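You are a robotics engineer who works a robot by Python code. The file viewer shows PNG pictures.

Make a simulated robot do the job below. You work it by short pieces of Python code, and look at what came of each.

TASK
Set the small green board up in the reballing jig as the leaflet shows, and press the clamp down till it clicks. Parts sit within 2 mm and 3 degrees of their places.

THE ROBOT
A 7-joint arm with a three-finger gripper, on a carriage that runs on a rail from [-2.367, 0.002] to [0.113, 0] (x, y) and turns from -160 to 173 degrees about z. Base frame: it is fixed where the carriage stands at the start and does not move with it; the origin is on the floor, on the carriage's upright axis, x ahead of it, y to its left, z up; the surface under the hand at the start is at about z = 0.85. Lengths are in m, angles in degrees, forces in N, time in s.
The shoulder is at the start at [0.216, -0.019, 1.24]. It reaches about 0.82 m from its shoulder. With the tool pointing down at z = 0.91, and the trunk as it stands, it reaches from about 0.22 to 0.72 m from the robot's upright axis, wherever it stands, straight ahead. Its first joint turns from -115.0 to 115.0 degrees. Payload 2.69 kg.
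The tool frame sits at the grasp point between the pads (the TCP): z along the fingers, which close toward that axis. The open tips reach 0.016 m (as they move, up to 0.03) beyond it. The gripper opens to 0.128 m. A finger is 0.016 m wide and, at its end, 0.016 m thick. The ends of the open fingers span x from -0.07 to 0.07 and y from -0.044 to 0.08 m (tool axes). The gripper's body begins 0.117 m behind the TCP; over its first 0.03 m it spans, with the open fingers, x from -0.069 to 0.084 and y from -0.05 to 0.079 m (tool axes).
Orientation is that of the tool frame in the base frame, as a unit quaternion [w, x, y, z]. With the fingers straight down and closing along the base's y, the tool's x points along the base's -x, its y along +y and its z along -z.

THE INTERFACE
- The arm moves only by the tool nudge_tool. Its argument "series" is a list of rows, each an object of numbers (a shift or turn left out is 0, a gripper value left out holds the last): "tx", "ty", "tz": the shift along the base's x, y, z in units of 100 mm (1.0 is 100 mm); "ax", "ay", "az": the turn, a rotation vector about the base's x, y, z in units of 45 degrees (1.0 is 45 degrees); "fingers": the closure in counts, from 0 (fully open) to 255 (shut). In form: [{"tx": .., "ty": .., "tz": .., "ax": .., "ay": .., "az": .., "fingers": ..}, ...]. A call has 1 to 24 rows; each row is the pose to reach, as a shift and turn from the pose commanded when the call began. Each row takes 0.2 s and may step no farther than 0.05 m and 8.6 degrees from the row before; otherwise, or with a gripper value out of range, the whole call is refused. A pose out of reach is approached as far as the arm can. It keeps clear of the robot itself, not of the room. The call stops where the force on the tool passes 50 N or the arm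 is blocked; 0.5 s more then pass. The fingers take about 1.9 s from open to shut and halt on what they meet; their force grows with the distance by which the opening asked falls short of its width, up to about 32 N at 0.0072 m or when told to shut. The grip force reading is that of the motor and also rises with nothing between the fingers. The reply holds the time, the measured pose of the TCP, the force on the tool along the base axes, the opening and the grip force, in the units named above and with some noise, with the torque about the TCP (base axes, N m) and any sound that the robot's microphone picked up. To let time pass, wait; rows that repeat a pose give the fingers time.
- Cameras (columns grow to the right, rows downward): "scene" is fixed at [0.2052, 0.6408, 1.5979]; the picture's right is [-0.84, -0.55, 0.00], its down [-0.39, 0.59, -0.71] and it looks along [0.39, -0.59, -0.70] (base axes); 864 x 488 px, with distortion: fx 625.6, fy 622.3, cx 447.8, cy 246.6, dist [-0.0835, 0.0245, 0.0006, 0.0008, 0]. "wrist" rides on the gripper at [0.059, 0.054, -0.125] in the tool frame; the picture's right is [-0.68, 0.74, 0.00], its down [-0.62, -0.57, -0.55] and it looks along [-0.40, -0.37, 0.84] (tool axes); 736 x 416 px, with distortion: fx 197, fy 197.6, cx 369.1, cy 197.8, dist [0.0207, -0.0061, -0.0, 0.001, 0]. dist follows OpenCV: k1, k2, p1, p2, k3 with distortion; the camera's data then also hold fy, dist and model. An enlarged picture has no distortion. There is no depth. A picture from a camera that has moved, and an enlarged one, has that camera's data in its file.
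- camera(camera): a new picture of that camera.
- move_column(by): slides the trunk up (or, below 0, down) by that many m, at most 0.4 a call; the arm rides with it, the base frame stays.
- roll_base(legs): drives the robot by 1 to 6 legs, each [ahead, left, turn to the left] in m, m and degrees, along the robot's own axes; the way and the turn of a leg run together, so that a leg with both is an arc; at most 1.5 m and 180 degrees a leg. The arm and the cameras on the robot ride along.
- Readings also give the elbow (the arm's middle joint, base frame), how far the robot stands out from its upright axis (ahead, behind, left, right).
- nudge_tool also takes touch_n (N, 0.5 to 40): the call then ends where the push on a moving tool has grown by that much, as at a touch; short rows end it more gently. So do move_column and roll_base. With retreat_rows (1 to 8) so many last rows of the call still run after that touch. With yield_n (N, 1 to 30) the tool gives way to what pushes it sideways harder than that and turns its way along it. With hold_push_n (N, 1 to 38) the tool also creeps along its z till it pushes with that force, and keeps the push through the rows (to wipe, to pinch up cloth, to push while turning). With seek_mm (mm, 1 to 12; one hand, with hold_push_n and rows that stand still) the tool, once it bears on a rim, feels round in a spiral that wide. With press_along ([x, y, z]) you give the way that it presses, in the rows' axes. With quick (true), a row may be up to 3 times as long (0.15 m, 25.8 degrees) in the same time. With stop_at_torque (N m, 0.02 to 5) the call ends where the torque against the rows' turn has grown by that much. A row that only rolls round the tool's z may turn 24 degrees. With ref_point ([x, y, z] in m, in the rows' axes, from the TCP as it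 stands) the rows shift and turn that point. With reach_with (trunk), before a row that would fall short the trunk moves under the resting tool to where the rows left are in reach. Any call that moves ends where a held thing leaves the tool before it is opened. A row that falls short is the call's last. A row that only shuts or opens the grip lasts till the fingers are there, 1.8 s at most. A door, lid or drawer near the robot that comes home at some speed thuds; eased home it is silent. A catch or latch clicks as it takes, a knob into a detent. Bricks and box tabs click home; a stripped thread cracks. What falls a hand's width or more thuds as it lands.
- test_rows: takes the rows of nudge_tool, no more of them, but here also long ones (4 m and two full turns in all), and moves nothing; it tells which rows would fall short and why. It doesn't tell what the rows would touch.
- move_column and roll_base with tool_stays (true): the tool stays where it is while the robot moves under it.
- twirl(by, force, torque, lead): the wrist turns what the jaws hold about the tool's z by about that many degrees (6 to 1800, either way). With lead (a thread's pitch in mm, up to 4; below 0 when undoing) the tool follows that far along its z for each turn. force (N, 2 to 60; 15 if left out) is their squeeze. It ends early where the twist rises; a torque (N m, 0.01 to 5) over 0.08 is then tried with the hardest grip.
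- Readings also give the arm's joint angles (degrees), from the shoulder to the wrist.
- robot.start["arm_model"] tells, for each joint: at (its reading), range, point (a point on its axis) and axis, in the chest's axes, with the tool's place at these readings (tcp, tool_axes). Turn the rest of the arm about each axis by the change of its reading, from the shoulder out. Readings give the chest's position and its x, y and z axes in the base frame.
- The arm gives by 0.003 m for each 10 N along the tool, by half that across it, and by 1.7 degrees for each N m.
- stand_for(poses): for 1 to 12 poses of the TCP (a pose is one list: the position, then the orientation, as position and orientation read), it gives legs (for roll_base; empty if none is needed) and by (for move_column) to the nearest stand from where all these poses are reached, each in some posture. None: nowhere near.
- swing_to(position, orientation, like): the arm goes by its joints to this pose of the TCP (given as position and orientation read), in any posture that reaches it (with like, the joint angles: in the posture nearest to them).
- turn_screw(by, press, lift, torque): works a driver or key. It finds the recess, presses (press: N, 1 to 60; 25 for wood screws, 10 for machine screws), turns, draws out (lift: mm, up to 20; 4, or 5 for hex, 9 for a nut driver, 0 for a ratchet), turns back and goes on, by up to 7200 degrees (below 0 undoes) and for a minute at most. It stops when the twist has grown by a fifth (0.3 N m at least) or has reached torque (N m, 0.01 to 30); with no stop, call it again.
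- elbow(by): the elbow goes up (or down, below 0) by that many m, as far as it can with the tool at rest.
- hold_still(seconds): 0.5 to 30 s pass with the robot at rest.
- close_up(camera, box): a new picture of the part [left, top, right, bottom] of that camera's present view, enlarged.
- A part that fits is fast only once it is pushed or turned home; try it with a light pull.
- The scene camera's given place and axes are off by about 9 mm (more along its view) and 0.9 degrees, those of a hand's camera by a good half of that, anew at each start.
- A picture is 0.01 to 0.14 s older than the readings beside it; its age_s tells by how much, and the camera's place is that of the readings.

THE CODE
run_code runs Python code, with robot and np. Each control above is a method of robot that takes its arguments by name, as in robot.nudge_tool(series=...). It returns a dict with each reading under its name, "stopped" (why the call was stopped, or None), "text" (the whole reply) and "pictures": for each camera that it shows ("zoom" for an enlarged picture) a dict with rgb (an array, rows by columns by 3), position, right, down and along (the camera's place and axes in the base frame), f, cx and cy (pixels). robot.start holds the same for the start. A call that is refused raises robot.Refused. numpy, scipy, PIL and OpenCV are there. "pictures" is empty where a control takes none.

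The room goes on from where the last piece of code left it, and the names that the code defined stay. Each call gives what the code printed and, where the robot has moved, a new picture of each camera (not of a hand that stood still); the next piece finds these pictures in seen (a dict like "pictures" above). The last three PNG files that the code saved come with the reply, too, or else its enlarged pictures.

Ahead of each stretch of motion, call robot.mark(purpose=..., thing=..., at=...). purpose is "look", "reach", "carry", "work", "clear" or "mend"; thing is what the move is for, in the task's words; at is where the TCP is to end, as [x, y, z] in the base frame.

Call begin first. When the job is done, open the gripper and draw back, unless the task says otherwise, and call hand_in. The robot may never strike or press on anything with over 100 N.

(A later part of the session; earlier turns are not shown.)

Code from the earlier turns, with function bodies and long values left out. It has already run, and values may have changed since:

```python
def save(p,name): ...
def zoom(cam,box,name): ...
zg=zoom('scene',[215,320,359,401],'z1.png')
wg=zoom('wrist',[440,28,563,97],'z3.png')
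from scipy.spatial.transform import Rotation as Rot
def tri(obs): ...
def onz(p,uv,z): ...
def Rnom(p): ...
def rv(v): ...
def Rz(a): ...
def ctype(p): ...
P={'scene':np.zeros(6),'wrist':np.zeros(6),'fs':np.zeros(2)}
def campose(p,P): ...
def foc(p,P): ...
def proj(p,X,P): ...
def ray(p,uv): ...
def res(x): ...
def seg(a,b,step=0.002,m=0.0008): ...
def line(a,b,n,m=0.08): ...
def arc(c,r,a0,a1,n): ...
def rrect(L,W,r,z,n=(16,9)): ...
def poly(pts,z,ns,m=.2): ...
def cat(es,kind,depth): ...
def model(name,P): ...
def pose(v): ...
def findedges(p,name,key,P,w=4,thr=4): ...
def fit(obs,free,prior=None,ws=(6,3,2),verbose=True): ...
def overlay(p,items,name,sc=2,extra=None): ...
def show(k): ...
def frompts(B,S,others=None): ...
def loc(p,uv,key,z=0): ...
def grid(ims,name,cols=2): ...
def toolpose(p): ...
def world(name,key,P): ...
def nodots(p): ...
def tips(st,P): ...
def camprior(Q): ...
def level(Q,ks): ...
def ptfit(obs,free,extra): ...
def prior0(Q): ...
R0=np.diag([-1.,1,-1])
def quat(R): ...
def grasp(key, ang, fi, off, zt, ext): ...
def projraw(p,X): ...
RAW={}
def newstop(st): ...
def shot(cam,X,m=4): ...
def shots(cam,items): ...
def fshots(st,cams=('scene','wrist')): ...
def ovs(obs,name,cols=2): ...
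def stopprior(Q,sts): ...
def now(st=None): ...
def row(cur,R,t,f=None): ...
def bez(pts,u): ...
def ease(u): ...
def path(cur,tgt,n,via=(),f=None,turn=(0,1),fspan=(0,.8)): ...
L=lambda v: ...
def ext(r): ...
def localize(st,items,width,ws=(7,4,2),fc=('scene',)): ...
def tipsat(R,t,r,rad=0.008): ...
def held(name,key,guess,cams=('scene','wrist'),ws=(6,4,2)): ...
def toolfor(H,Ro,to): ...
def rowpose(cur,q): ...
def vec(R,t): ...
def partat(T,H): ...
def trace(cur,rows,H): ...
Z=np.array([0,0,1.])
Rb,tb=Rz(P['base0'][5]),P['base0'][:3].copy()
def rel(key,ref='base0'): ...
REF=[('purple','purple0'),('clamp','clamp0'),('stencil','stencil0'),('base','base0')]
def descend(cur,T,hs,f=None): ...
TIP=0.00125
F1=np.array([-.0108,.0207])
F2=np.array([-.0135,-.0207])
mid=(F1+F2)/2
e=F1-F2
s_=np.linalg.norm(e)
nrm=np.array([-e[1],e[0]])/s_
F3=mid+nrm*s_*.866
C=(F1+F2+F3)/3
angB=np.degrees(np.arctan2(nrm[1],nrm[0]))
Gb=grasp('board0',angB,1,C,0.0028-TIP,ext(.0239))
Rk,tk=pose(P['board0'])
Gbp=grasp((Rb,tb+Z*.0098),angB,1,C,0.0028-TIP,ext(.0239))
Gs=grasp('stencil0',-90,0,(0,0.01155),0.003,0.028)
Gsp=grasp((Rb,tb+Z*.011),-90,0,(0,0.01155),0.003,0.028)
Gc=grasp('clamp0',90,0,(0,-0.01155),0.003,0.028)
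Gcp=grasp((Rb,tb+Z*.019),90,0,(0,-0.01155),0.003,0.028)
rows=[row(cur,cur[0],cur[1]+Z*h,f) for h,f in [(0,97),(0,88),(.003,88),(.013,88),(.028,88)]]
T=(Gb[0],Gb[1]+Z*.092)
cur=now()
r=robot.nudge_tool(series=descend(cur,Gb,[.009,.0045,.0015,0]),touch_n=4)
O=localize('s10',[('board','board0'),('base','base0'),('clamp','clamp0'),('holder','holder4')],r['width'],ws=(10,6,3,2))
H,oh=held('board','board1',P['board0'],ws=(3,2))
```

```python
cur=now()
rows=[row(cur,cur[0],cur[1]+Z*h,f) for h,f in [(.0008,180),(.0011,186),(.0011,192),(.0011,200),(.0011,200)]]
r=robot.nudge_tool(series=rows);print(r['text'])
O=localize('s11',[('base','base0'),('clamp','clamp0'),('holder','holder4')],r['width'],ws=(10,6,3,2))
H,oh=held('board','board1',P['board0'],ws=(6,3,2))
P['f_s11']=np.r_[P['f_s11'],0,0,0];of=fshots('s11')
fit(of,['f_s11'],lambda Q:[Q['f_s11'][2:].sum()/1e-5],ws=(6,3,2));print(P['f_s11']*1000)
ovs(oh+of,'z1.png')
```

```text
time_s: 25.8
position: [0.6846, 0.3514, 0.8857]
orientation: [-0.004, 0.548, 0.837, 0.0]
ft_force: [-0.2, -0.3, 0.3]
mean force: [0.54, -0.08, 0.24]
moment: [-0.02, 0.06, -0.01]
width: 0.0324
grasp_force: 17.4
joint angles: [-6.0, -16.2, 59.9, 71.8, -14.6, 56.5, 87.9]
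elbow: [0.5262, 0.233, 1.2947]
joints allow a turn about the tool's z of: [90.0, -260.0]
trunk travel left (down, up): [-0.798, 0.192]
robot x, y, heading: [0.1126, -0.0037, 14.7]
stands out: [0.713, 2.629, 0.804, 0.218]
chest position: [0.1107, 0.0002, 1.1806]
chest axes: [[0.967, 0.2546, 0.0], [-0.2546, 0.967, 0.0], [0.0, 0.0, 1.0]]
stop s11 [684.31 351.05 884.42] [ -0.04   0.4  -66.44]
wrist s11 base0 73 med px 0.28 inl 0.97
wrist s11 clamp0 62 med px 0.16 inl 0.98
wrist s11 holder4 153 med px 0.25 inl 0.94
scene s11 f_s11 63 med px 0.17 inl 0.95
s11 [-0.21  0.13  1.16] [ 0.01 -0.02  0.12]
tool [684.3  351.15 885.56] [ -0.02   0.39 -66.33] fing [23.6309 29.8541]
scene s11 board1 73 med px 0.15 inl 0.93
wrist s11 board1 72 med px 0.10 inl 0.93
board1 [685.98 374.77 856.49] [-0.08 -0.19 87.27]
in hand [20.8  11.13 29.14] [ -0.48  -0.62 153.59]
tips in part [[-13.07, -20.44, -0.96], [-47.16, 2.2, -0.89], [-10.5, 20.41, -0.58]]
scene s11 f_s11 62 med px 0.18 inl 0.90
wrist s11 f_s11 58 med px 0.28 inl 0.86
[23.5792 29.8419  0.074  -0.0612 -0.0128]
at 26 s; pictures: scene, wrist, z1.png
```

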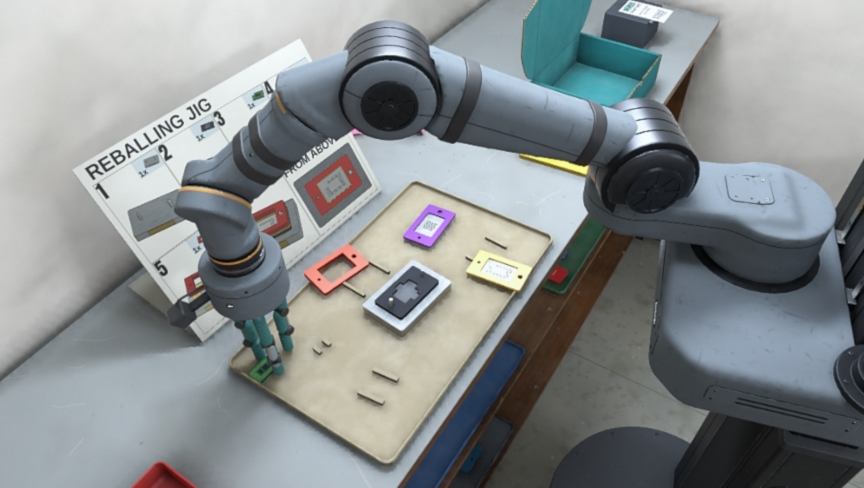

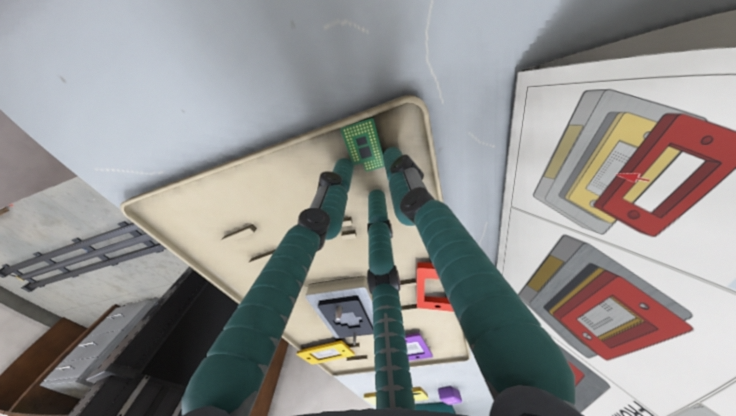

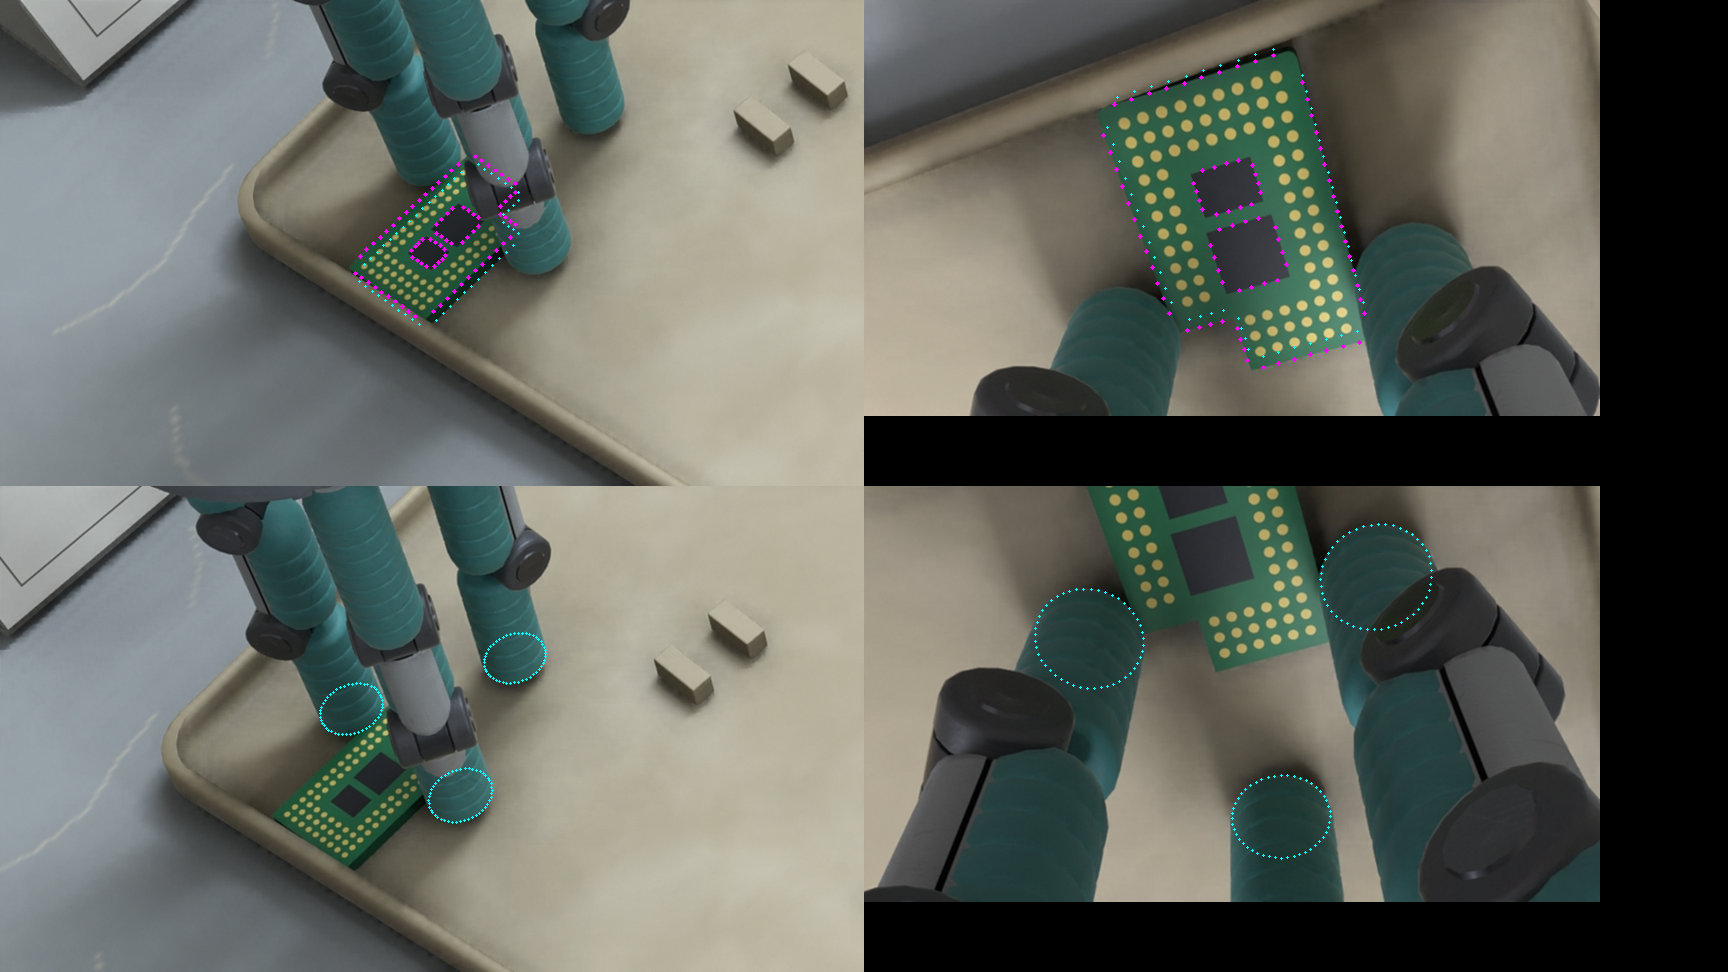

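```python
Rh,th=pose(P['holder4'])
cur=now()
robot.mark(purpose='carry',thing='small green board',at=L(toolfor(H,Rh,th+Z*.0025)[1]))
rows=[row(cur,cur[0],cur[1]+np.array(d)) for d in [(0,-.001,.001),(-.0005,-.003,.004),(-.001,-.005,.008)]]
r=robot.nudge_tool(series=rows);print(r['text'])
O=localize('s12',[('base','base0'),('clamp','clamp0'),('holder','holder4')],r['width']-.001,ws=(10,6,3,2))
H,oh=held('board','board1',vec(*partat(now(),H)),ws=(6,3,2));ovs(oh,'z1.png')
```

```text
time_s: 26.8
position: [0.6829, 0.3443, 0.8926]
orientation: [-0.004, 0.548, 0.837, 0.0]
ft_force: [0.0, 0.1, -0.4]
moment: [-0.01, -0.03, 0.02]
width: 0.0324
grasp_force: 16.7
joint angles: [-5.4, -16.5, 58.2, 73.7, -14.5, 56.3, 87.8]
elbow: [0.5264, 0.2248, 1.3008]
joints allow a turn about the tool's z of: [90.0, -260.0]
trunk travel left (down, up): [-0.798, 0.192]
robot x, y, heading: [0.1126, -0.0037, 14.7]
stands out: [0.71, 2.629, 0.804, 0.219]
chest position: [0.1108, 0.0003, 1.1806]
chest axes: [[0.967, 0.2546, -0.0001], [-0.2546, 0.967, -0.0001], [0.0001, 0.0001, 1.0]]
stop s12 [683.58 347.04 892.68] [ -0.02   0.48 -66.39]
wrist s12 base0 75 med px 0.10 inl 0.89
wrist s12 clamp0 58 med px 0.14 inl 1.00
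wrist s12 holder4 148 med px 0.16 inl 0.94
scene s12 f_s12 64 med px 0.21 inl 0.91
s12 [-0.56 -1.71  0.  ] [ 0.01 -0.05  0.02]
tool [683.15 345.34 892.64] [  0.02   0.43 -66.37] fing [23.6605 29.9671]
scene s12 board1 86 med px 0.13 inl 0.98
wrist s12 board1 78 med px 0.17 inl 1.00
board1 [684.85 368.94 863.44] [-0.38 -0.02 87.2 ]
in hand [20.76 11.12 29.29] [ -0.92  -0.32 153.57]
tips in part [[-13.0, -20.47, -0.95], [-47.15, 2.19, -1.16], [-10.45, 20.43, -0.65]]
at 27 s; pictures: scene, wrist, z1.png
```

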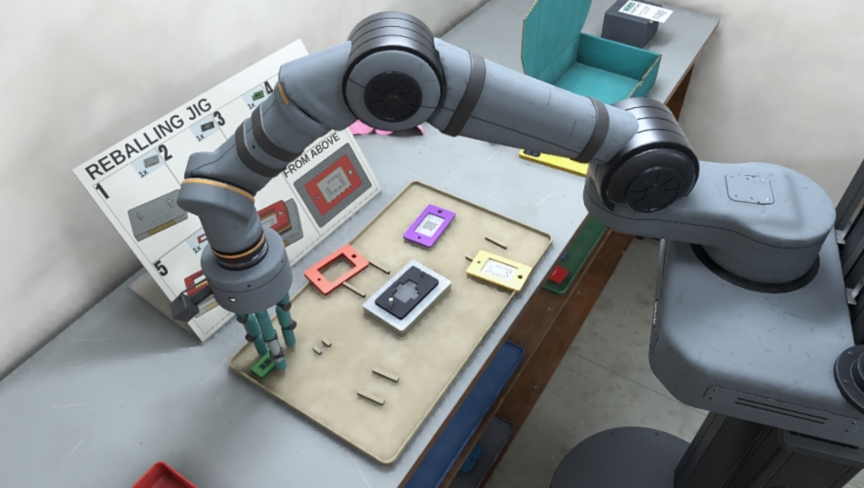

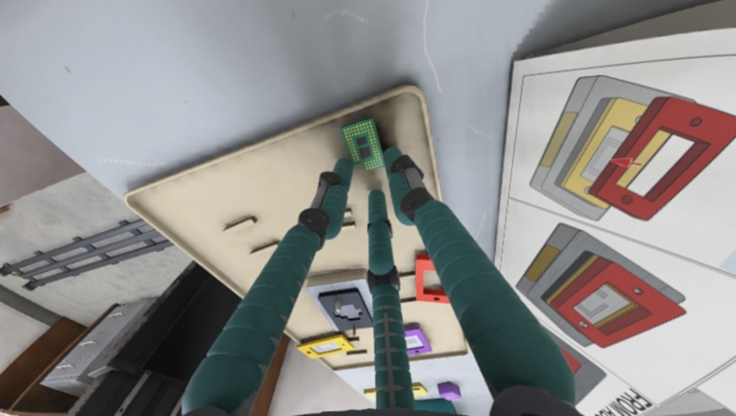

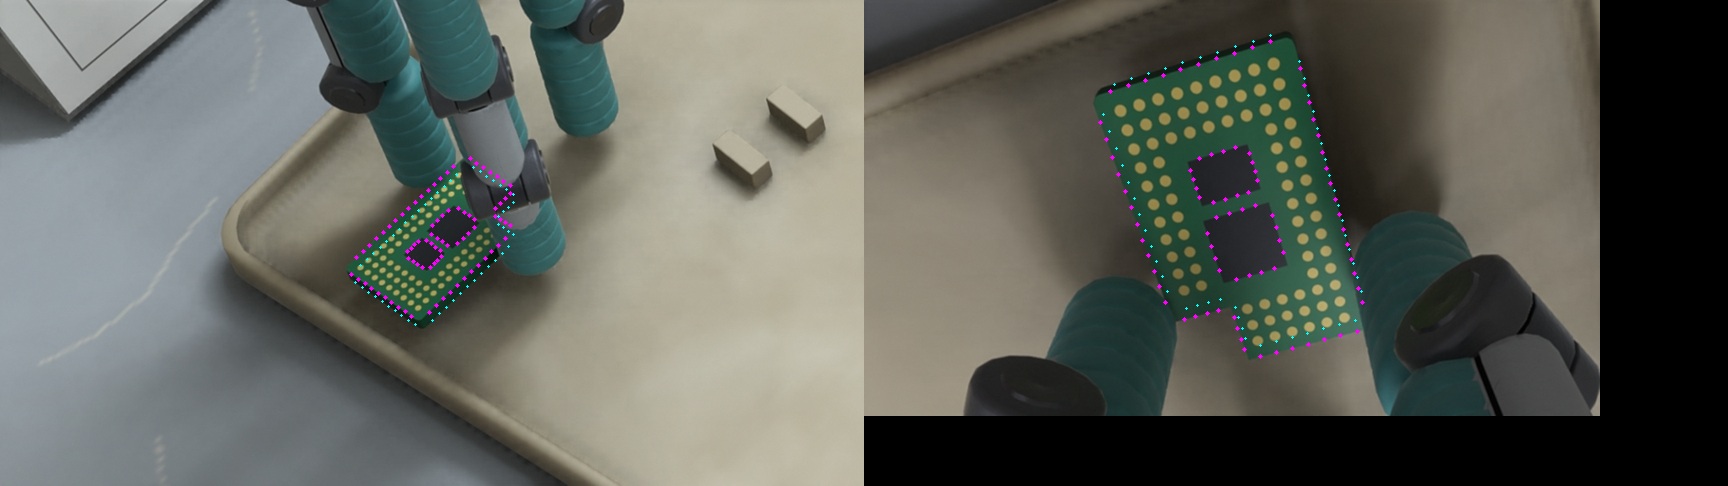

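```python
cur=now();T=toolfor(H,Rh,th+Z*.0205)
rows=path(cur,T,13,via=[cur[1]+[-.01,-.03,.045],T[1]+[.005,.012,.025]],turn=(.1,.8));trace(cur,rows,H)
r=robot.nudge_tool(series=rows);print(r['text'])
REF2=REF+[('holder','holder4')]
O=localize('s13',REF2,r['width']-.001,ws=(12,6,3,2))
H,oh=held('board','board1',vec(*partat(now(),H)),ws=(6,3,2));rel('board1','holder4');ovs(oh+O[-2:],'z1.png')
```

```text
[683.4 365.  868.4] [-0.4 -0.  87.2]
[680.1 356.9 875.4] [-0.4 -0.  87.1]
[674.2 343.5 883.4] [-0.3 -0.  86.9]
[665.4 324.4 891.5] [-0.3 -0.  86.6]
[653.8 300.1 898.6] [-0.2 -0.  86.2]
[640.4 272.4 904.1] [-0.2  0.  85.9]
[626.4 243.9 907.6] [-0.1  0.  85.5]
[613.2 217.3 908.8] [-0.1  0.  85.2]
[602.2 195.  908.1] [-0.   0.  84.9]
[594.  178.5 905.7] [ 0.   0.  84.7]
[588.9 168.  902.3] [ 0.   0.  84.7]
[586.3 162.6 898.9] [ 0.   0.  84.7]
[585.4 160.6 896.2] [ 0.   0.  84.7]
time_s: 29.9
position: [0.5828, 0.1372, 0.9259]
orientation: [-0.004, 0.564, 0.826, -0.001]
ft_force: [0.7, -0.3, 0.3]
moment: [-0.03, 0.03, -0.02]
width: 0.0324
grasp_force: 16.9
joint angles: [13.1, -22.6, 29.6, 130.6, -4.9, 23.2, 86.2]
elbow: [0.4854, 0.0905, 1.412]
joints allow a turn about the tool's z of: [100.0, -260.0]
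trunk travel left (down, up): [-0.798, 0.192]
robot x, y, heading: [0.1126, -0.0038, 14.7]
stands out: [0.563, 2.629, 0.804, 0.218]
chest position: [0.1107, 0.0001, 1.1806]
chest axes: [[0.967, 0.2546, 0.0], [-0.2546, 0.967, 0.0], [0.0, 0.0, 1.0]]
stop s13 [584.19 138.78 926.4 ] [ -0.17   0.41 -68.79]
wrist s13 purple0 30 med px 0.35 inl 1.00
wrist s13 clamp0 103 med px 0.13 inl 1.00
wrist s13 stencil0 84 med px 0.13 inl 0.99
wrist s13 base0 78 med px 0.13 inl 0.97
wrist s13 holder4 62 med px 0.26 inl 0.90
scene s13 f_s13 56 med px 0.24 inl 0.93
s13 [-1.1  -0.87 -0.29] [0.17 0.03 0.09]
tool [583.15 138.22 925.91] [ -0.04   0.53 -68.69] fing [23.7655 29.9956]
scene s13 board1 81 med px 0.15 inl 0.99
wrist s13 board1 76 med px 0.15 inl 1.00
board1 [585.71 161.76 896.77] [-0.34  0.28 84.88]
in hand [20.8  11.1  29.23] [ -0.83  -0.1  153.57]
tips in part [[-12.98, -20.59, -0.98], [-47.28, 2.17, -1.24], [-10.42, 20.49, -0.8]]
rel board1 [ 1.18 -0.18 21.05] [0.23 0.39 0.21]
at 30 s; pictures: scene, wrist, z1.png
```

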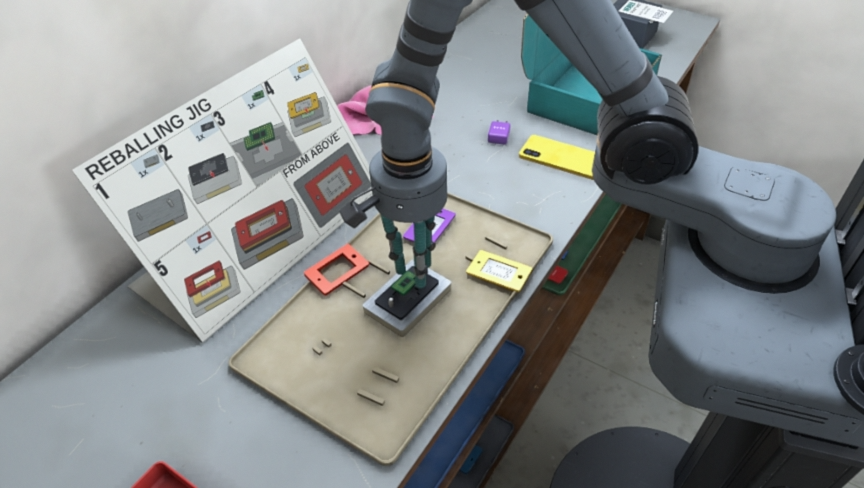

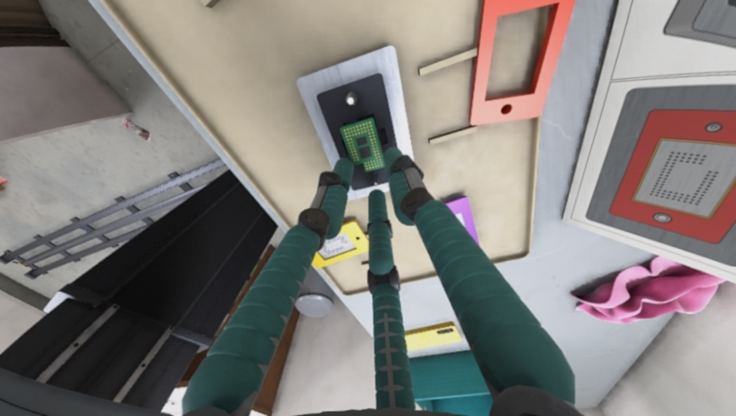

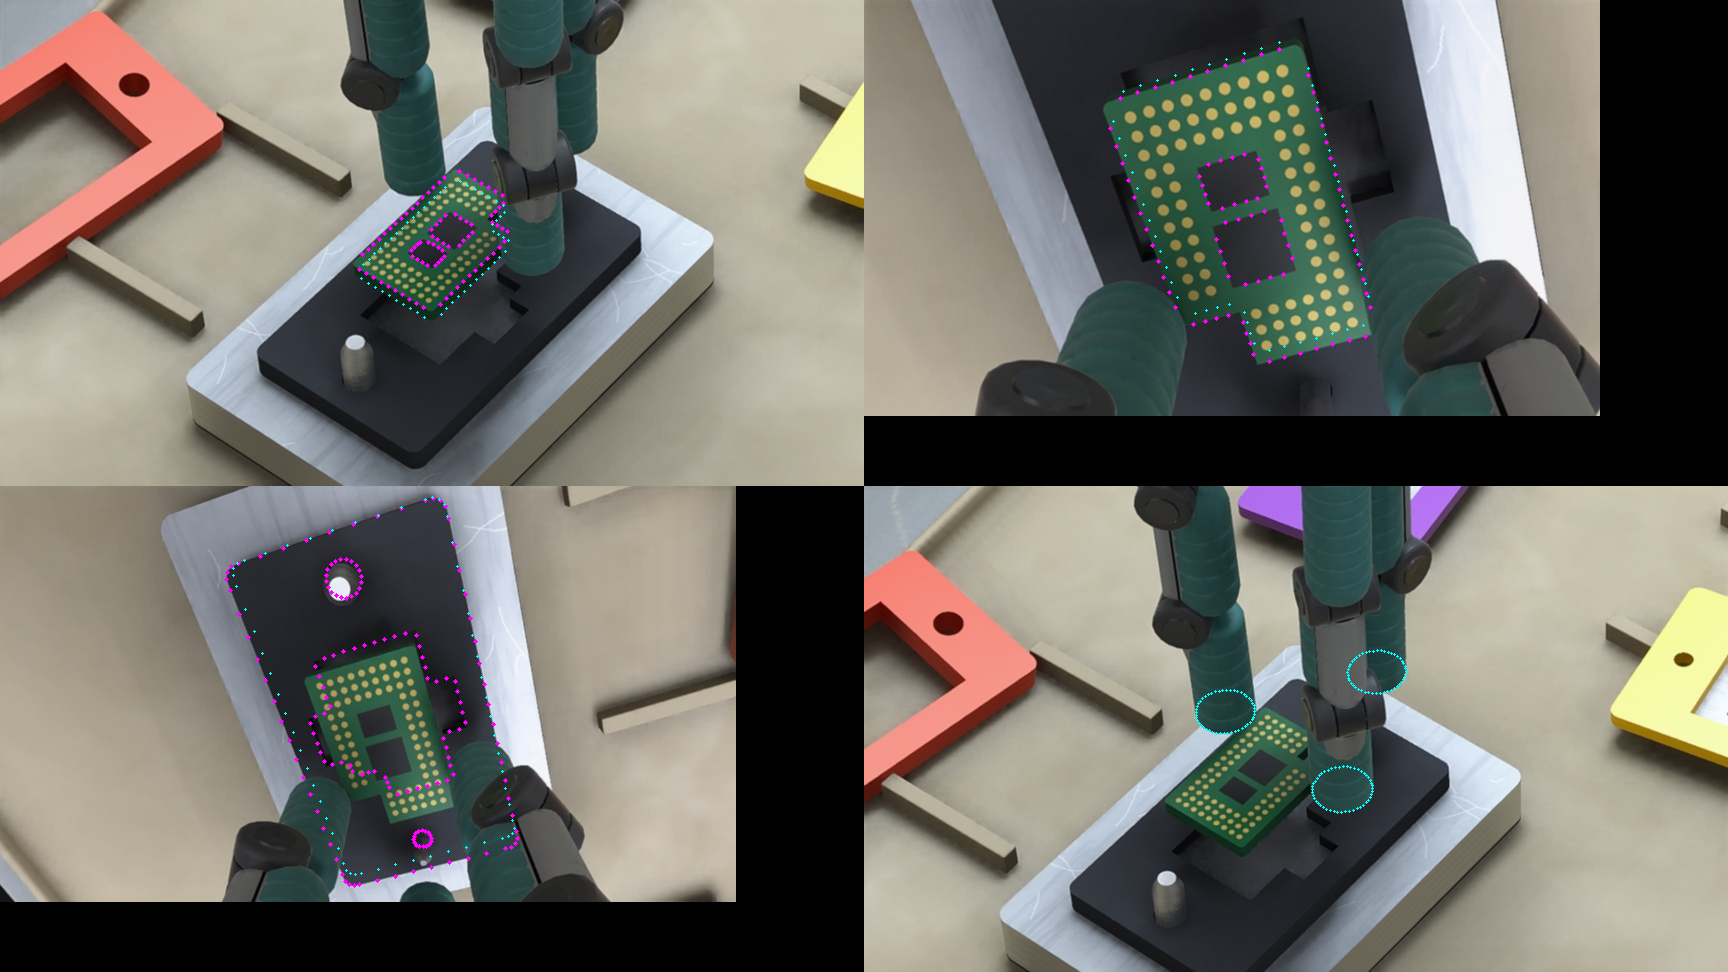

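```python
cur=now();T=toolfor(H,Rh,th+Rh@[-.0003,0,0])
r=robot.nudge_tool(series=descend(cur,T,[.019,.015,.011,.0078,.006]),touch_n=3.5);print(r['text'])
O=localize('s14',REF2,r['width']-.001,ws=(12,6,3,2))
H,oh=held('board','board1',vec(*partat(now(),H)),ws=(4,3,2));rel('board1','holder4');ovs(oh+O[-2:],'z1.png')
```

```text
time_s: 31.2
position: [0.5836, 0.1353, 0.9107]
orientation: [-0.005, 0.567, 0.824, 0.006]
ft_force: [0.2, -0.1, 0.2]
moment: [0.01, -0.01, 0.01]
width: 0.0324
grasp_force: 16.7
joint angles: [14.0, -22.9, 32.3, 131.5, -1.7, 18.3, 85.3]
elbow: [0.4923, 0.0923, 1.405]
joints allow a turn about the tool's z of: [100.0, -260.0]
trunk travel left (down, up): [-0.798, 0.192]
robot x, y, heading: [0.1126, -0.0038, 14.7]
stands out: [0.563, 2.629, 0.805, 0.219]
chest position: [0.1109, 0.0002, 1.1806]
chest axes: [[0.967, 0.2546, -0.0002], [-0.2546, 0.967, 0.0], [0.0002, 0.0, 1.0]]
stop s14 [585.72 134.82 910.9 ] [  0.66   0.6  -69.18]
wrist s14 purple0 29 med px 0.24 inl 1.00
wrist s14 clamp0 101 med px 0.12 inl 1.00
wrist s14 stencil0 88 med px 0.14 inl 1.00
wrist s14 base0 71 med px 0.15 inl 0.96
wrist s14 holder4 65 med px 0.18 inl 0.98
scene s14 f_s14 56 med px 0.20 inl 0.89
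s14 [-1.94  0.71  0.01] [ 0.09 -0.05  0.13]
tool [584.05 135.66 910.76] [  0.77   0.61 -69.05] fing [23.6979 30.0531]
scene s14 board1 86 med px 0.23 inl 0.97
wrist s14 board1 76 med px 0.26 inl 1.00
board1 [586.95 159.49 881.89] [-0.02 -0.32 84.54]
in hand [20.77 11.08 29.25] [ -1.36  -0.36 153.6 ]
tips in part [[-12.98, -20.52, -1.18], [-47.16, 2.2, -1.53], [-10.4, 20.44, -0.79]]
rel board1 [-0.98 -1.63  6.17] [-0.34  0.02 -0.12]
at 31 s; pictures: scene, wrist, z1.png
```

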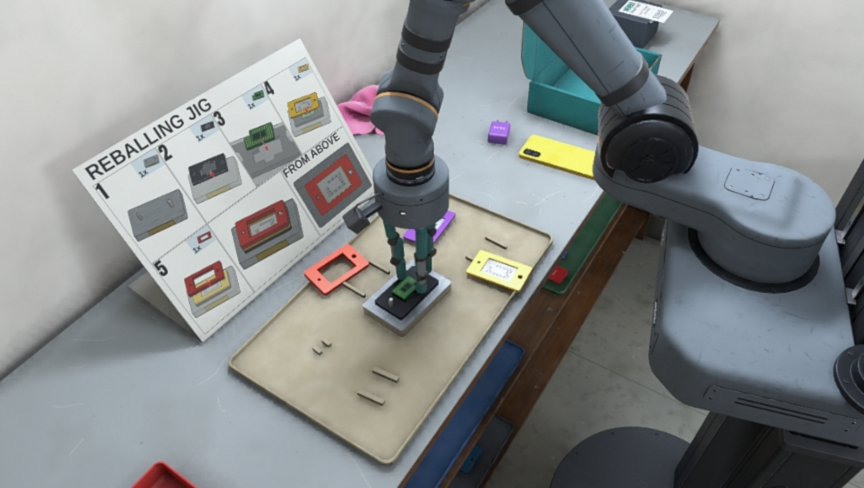

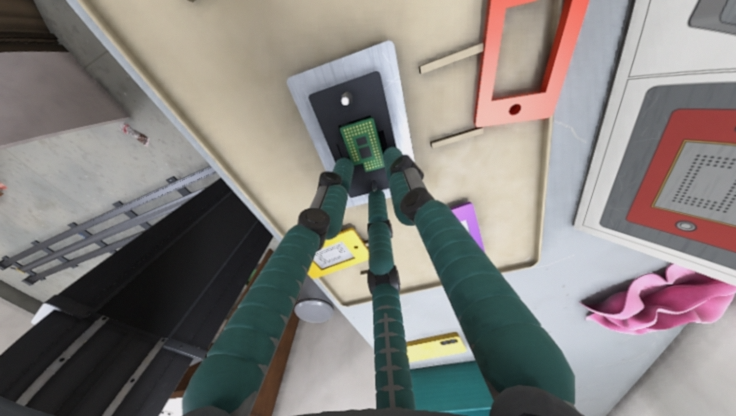

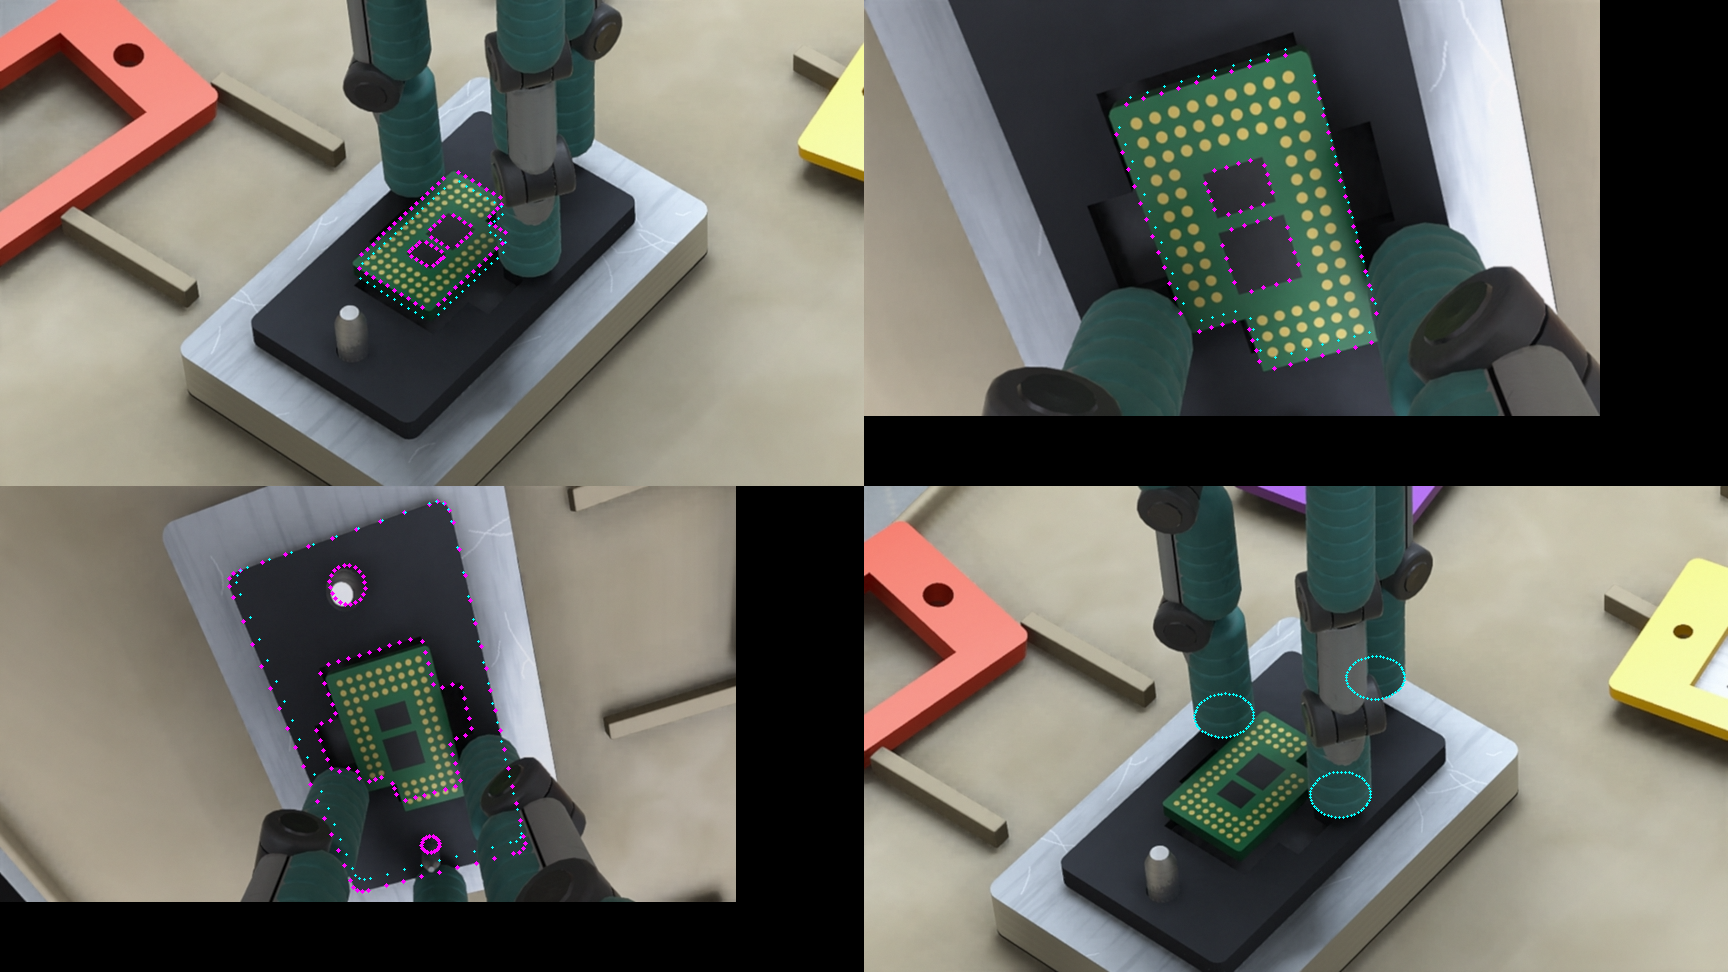

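```python
cur=now();T=toolfor(H,Rh,th)
r=robot.nudge_tool(series=descend(cur,T,[.0055,.0045]),touch_n=3.5);print(r['text'])
O=localize('s15',REF2,r['width']-.001,ws=(12,6,3,2))
H,oh=held('board','board1',vec(*partat(now(),H)),ws=(4,3,2));rel('board1','holder4')
def relfit(oh,O,key,refs):
    st=RAW['st'];keep={k:P[k].copy() for k in (st,key)}
    o=oh+[(oh[1][0],n,k) for n,k in refs]+[x for x in O if (x[1],x[2]) in refs]
    fit(o,[st,key],lambda Q:list((Q[st][3:]-keep[st][3:])/np.radians(.02)),ws=(2,));v=rel(key,'holder4');P.update(keep);return v
v=relfit(oh,O,'board1',[('holder','holder4'),('base','base0')])
def bright(p,g=.55): return (255*(p['rgb']/255.)**g).astype(np.uint8)
grid([bright(oh[0][0]),bright(oh[1][0])],'z1.png')
```

```text
time_s: 31.9
position: [0.5803, 0.1369, 0.9096]
orientation: [-0.005, 0.567, 0.824, 0.006]
ft_force: [-0.8, -0.7, -0.1]
moment: [-0.03, 0.03, -0.01]
width: 0.0324
grasp_force: 16.7
joint angles: [13.6, -23.0, 32.3, 132.0, -1.6, 17.7, 86.1]
elbow: [0.4925, 0.0924, 1.405]
joints allow a turn about the tool's z of: [100.0, -260.0]
trunk travel left (down, up): [-0.798, 0.192]
robot x, y, heading: [0.1126, -0.0038, 14.7]
stands out: [0.561, 2.629, 0.804, 0.218]
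chest position: [0.1107, 0.0001, 1.1806]
chest axes: [[0.967, 0.2546, 0.0001], [-0.2546, 0.967, 0.0], [0.0, -0.0001, 1.0]]
stop s15 [581.65 137.67 909.78] [  0.79   0.42 -69.05]
wrist s15 purple0 32 med px 0.23 inl 1.00
wrist s15 clamp0 101 med px 0.14 inl 1.00
wrist s15 stencil0 105 med px 0.18 inl 0.98
wrist s15 base0 69 med px 0.16 inl 0.99
wrist s15 holder4 51 med px 0.24 inl 0.94
scene s15 f_s15 52 med px 0.17 inl 0.94
s15 [-0.05 -0.15  0.13] [0.05 0.13 0.01]
tool [581.33 137.62 909.91] [  0.76   0.56 -69.04] fing [23.7203 29.9914]
scene s15 board1 85 med px 0.20 inl 1.00
wrist s15 board1 78 med px 0.19 inl 1.00
board1 [584.24 161.46 881.  ] [ 0.12 -0.37 84.54]
in hand [20.79 11.1  29.27] [ -1.12  -0.4  153.59]
tips in part [[-13.0, -20.54, -1.05], [-47.22, 2.19, -1.3], [-10.43, 20.46, -0.68]]
rel board1 [0.73 1.26 5.28] [-0.37 -0.13 -0.12]
scene s15 board1 85 med px 0.14 inl 0.99
wrist s15 board1 78 med px 0.14 inl 1.00
wrist s15 holder4 34 med px 0.31 inl 0.76
wrist s15 base0 19 med px 0.08 inl 1.00
wrist s15 base0 69 med px 0.18 inl 0.99
wrist s15 holder4 51 med px 0.29 inl 0.88
rel board1 [0.79 1.28 5.32] [-0.43 -0.29 -0.12]
at 32 s; pictures: scene, wrist, z1.png
```

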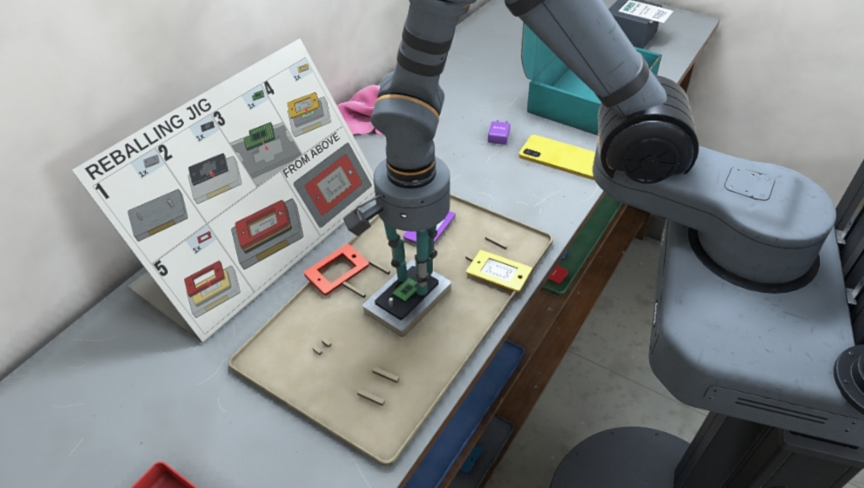

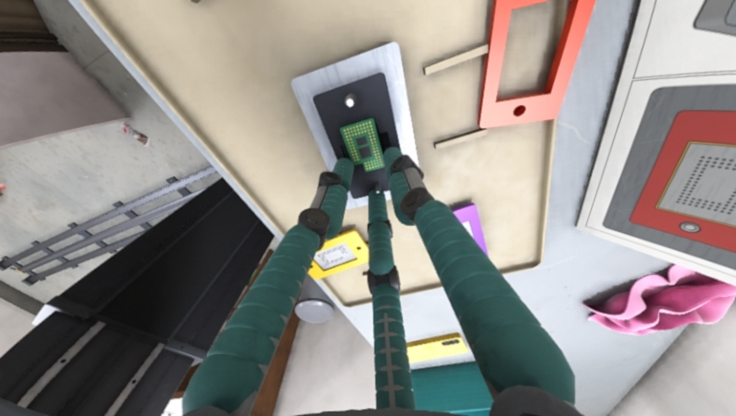

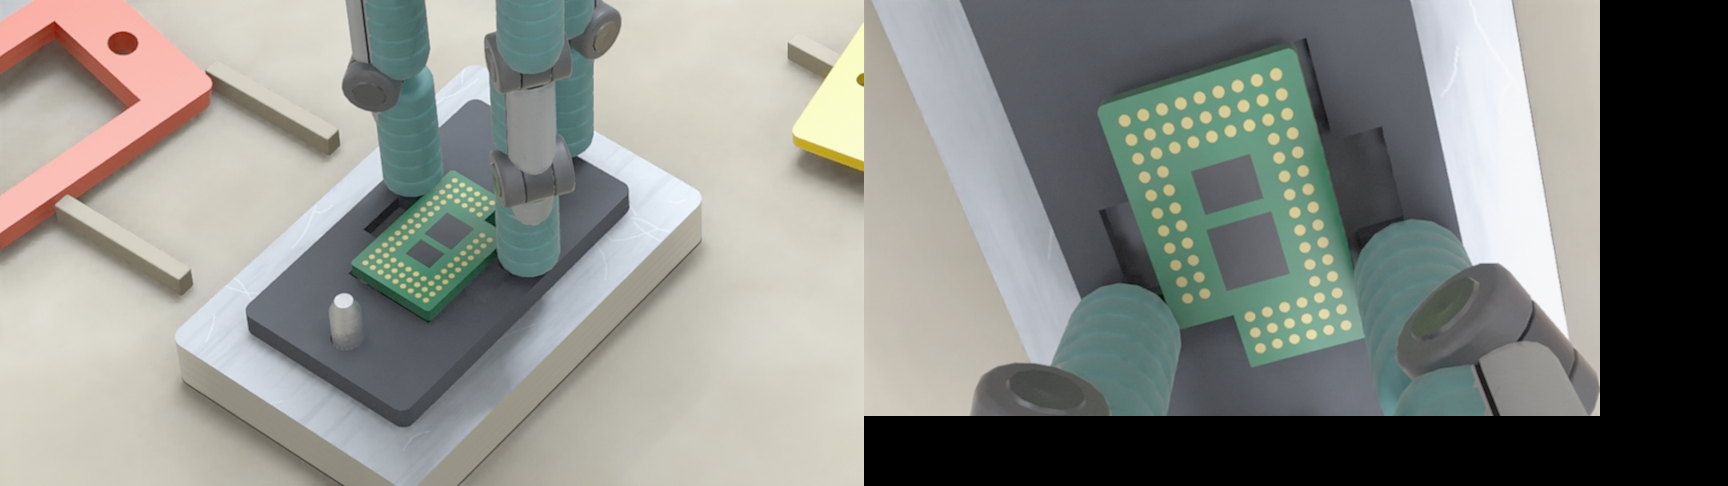

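```python
AM=robot.start['arm_model']
def fk(q,zc=1.1806):
    R=np.eye(3);t=np.zeros(3)
    for a,a0,p,ax in zip(q,AM['at'],AM['point'],AM['axis']):
        Ri=rv(np.array(ax)/np.linalg.norm(ax)*np.radians(a-a0));p=np.array(p);t=t+R@(p-Ri@p);R=R@Ri
    Rc=Rz(np.arctan2(.2546,.967))
    return Rc@R@np.array(AM['tool_axes']).T,Rc@(R@np.array(AM['tcp'])+t)+[.1106,0,zc]
JQ={'s2':[4.6,-29.6,55.7,100.0,3.2,40.3,46.8],'s3':[4.8,-30.1,59.7,100.1,6.5,34.9,46.9],'s4':[3.9,-27.6,62.5,94.7,3.5,37.4,47.5],'s5':[3.8,-27.5,62.3,94.6,3.4,37.7,47.4],
's6':[15.3,-29.2,46.3,124.9,-6.3,9.1,66.2],'s7':[15.1,-29.2,47.3,124.5,-6.5,8.4,66.9],'s8':[16.3,-31.4,52.0,122.6,-14.5,5.2,77.0],
's9':[-6.0,-16.6,58.0,73.1,-15.3,56.8,88.7],'s10':[-6.0,-16.1,60.2,71.6,-14.6,56.5,87.9],'s11':[-6.0,-16.2,59.9,71.8,-14.6,56.5,87.9],'s12':[-5.4,-16.5,58.2,73.7,-14.5,56.3,87.8],
's13':[13.1,-22.6,29.6,130.6,-4.9,23.2,86.2],'s14':[14.0,-22.9,32.3,131.5,-1.7,18.3,85.3],'s15':[13.6,-23.0,32.3,132.0,-1.6,17.7,86.1]}
dr=lambda A,B:np.degrees(Rot.from_matrix(A@B.T).as_rotvec())
prev=None
for k,q in JQ.items():
    f=fk(q,1.1806 if int(k[1:])>8 else 1.2611);c=now(k)
    s=f'{k} vision-fk {((c[1]-f[1])*1000).round(2)} {dr(c[0],f[0]).round(2)}'
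    if prev: s+=f'  step {((c[1]-prev[1])*1000).round(2)} {dr(c[0],prev[0]).round(2)}'
    print(s);prev=c
def jac(q):
    f=fk(q);return np.array([np.r_[(g[1]-f[1])*1000,dr(g[0],f[0])]/.01 for g in [fk(np.array(q)+.01*np.eye(7)[i]) for i in range(7)]]).T
c=now('s14');d=np.r_[(T[1]+Z*.0045-c[1])*1000,dr(T[0],c[0])];print(d)
J=jac(JQ['s14']);print(J.round(2));print(np.linalg.pinv(J)@d,np.linalg.svd(J)[2][-1],np.array(JQ['s15'])-JQ['s14'])
```

```text
s2 vision-fk [ 0.44  0.42 -0.31] [-0.04  0.05 -0.02]
s3 vision-fk [ 0.02  0.28 -0.7 ] [-0.08  0.11 -0.01]  step [ -3.61  -1.28 -27.8 ] [ 0.19 -0.46 -0.49]
s4 vision-fk [ 0.35  0.76 -0.21] [-0.    0.05 -0.02]  step [21.01  3.27 -7.9 ] [-0.12 -0.69 -0.5 ]
s5 vision-fk [-0.04  0.31 -0.62] [-0.06  0.06  0.06]  step [0.16 0.54 1.17] [ 0.02 -0.01  0.14]
s6 vision-fk [ 0.51  1.14 -0.68] [0.07 0.06 0.12]  step [  19.3  -131.46   40.97] [ -0.49 -12.23  -5.51]
s7 vision-fk [ 0.6   1.06 -0.66] [0.08 0.05 0.03]  step [ 0.18  1.72 -4.77] [ 0.01 -0.02 -0.03]
s8 vision-fk [-0.23  0.8  -0.07] [0.07 0.01 0.01]  step [ -0.36   0.28 -22.24] [-0.37 -0.33  0.47]
s9 vision-fk [0.39 0.03 0.23] [-0.03 -0.08  0.04]  step [ 87.01 189.2   -5.05] [  0.81   0.92 -31.04]
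s10 vision-fk [-0.57  1.28  0.6 ] [ 0.03 -0.01  0.05]  step [  0.73   0.26 -12.2 ] [ 0.15  0.7  -0.  ]
s11 vision-fk [-0.11  0.6   0.11] [-0.02  0.05 -0.05]  step [0.07 0.04 1.25] [ 0.01 -0.02  0.  ]
s12 vision-fk [0.09 0.6  0.04] [0.02 0.02 0.08]  step [-1.15 -5.81  7.08] [ 0.05  0.02 -0.05]
s13 vision-fk [0.14 0.63 0.3 ] [0.05 0.08 0.01]  step [-100.01 -207.12   33.27] [-0.    0.11 -2.32]
s14 vision-fk [0.08 0.91 0.13] [ 0.04  0.11 -0.01]  step [  0.9   -2.56 -15.15] [ 0.67 -0.37 -0.36]
s15 vision-fk [-0.03  0.43  0.13] [0.03 0.1  0.1 ]  step [-2.73  1.96 -0.85] [-0.04 -0.03  0.01]
[-1.3096  1.0974 -1.6749  0.0469  0.338   0.12  ]
[[ 2.08  2.05 -4.32 -7.9  -0.47 -4.06 -0.  ]
 [-7.25 -4.51 -1.89 -3.46  1.25 -1.18  0.  ]
 [ 0.    0.   -4.95 -1.75  0.02 -0.02  0.  ]
 [-0.   -0.   -0.4  -0.4   0.26 -0.24  0.  ]
 [-0.   -0.    0.92  0.92  0.11  0.84  0.02]
 [-1.   -1.    0.    0.   -0.96 -0.49 -1.  ]]
[ 0.0204 -0.1639  0.3993 -0.1663  0.6232  0.0766 -0.6124] [ 0.5209 -0.7882  0.0513 -0.1464 -0.05    0.1057  0.2638] [-0.4 -0.1  0.   0.5  0.1 -0.6  0.8]
at 32 s; pictures: none, as the robot has not moved
```

```python
def drow(d,a=(0,0,0),f=None):
    o=dict(tx=d[0]*10,ty=d[1]*10,tz=d[2]*10,ax=a[0]/45,ay=a[1]/45,az=a[2]/45)
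    if f is not None:o['fingers']=f
    return {k:float(x) for k,x in o.items()}
NS=[15]
def step_board(rows,**kw):
    global O,H,oh,v,r
    c0=now();r=robot.nudge_tool(series=rows,**kw);print(r['text'])
    NS[0]+=1;O=localize('s%d'%NS[0],REF2,r['width']-.001,ws=(12,6,3,2));c=now()
    print('cmd',[round(rows[-1][k]*100,2) for k in('tx','ty','tz')],'step',((c[1]-c0[1])*1000).round(2),dr(c[0],c0[0]).round(2))
    H,oh=held('board','board1',vec(*partat(now(),H)),ws=(4,3,2));rel('board1','holder4')
    v=relfit(oh,O,'board1',[('holder','holder4'),('base','base0')])
    grid([bright(oh[0][0]),bright(oh[1][0])],'z1.png')
step_board([drow(Rh@[-.00077,-.00127,0],-d[3:])])
```

```text
time_s: 32.5
position: [0.582, 0.1338, 0.9082]
orientation: [-0.005, 0.567, 0.824, 0.007]
ft_force: [0.3, 0.6, -0.1]
moment: [0.01, -0.03, 0.0]
width: 0.0324
grasp_force: 16.6
joint angles: [14.0, -22.9, 32.6, 131.8, -1.2, 17.5, 85.4]
elbow: [0.4929, 0.0926, 1.4059]
joints allow a turn about the tool's z of: [100.0, -260.0]
trunk travel left (down, up): [-0.798, 0.192]
robot x, y, heading: [0.1126, -0.0037, 14.7]
stands out: [0.562, 2.629, 0.805, 0.218]
chest position: [0.1109, 0.0001, 1.1806]
chest axes: [[0.967, 0.2546, -0.0001], [-0.2546, 0.967, 0.0001], [0.0001, -0.0001, 1.0]]
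stop s16 [581.95 136.38 909.22] [  0.74   0.5  -69.05]
wrist s16 purple0 29 med px 0.38 inl 1.00
wrist s16 clamp0 101 med px 0.15 inl 1.00
wrist s16 stencil0 93 med px 0.14 inl 1.00
wrist s16 base0 70 med px 0.18 inl 0.96
wrist s16 holder4 66 med px 0.26 inl 0.88
scene s16 f_s16 54 med px 0.16 inl 0.93
s16 [ 1.25 -1.04 -0.18] [ 0.14 -0.   -0.03]
tool [583.17 135.66 908.87] [  0.86   0.58 -69.08] fing [23.7279 30.0799]
cmd [1.19, -0.88, -0.0] step [ 1.85 -1.96 -1.04] [ 0.09 -0.04 -0.04]
scene s16 board1 89 med px 0.13 inl 0.97
wrist s16 board1 77 med px 0.15 inl 1.00
board1 [586.15 159.55 880.11] [ 0.41 -0.47 84.47]
in hand [20.79 11.13 29.16] [ -0.87  -0.52 153.55]
tips in part [[-13.0, -20.53, -1.22], [-47.25, 2.18, -1.34], [-10.45, 20.49, -0.83]]
rel board1 [-0.99 -0.82  4.4 ] [-0.45 -0.43 -0.2 ]
scene s16 board1 89 med px 0.10 inl 0.97
wrist s16 board1 77 med px 0.11 inl 1.00
wrist s16 holder4 40 med px 0.27 inl 0.90
wrist s16 base0 17 med px 0.14 inl 0.94
wrist s16 base0 70 med px 0.27 inl 0.96
wrist s16 holder4 66 med px 0.22 inl 0.85
rel board1 [-0.93 -0.78  4.47] [-0.48 -0.51 -0.21]
at 33 s; pictures: scene, wrist, z1.png
```

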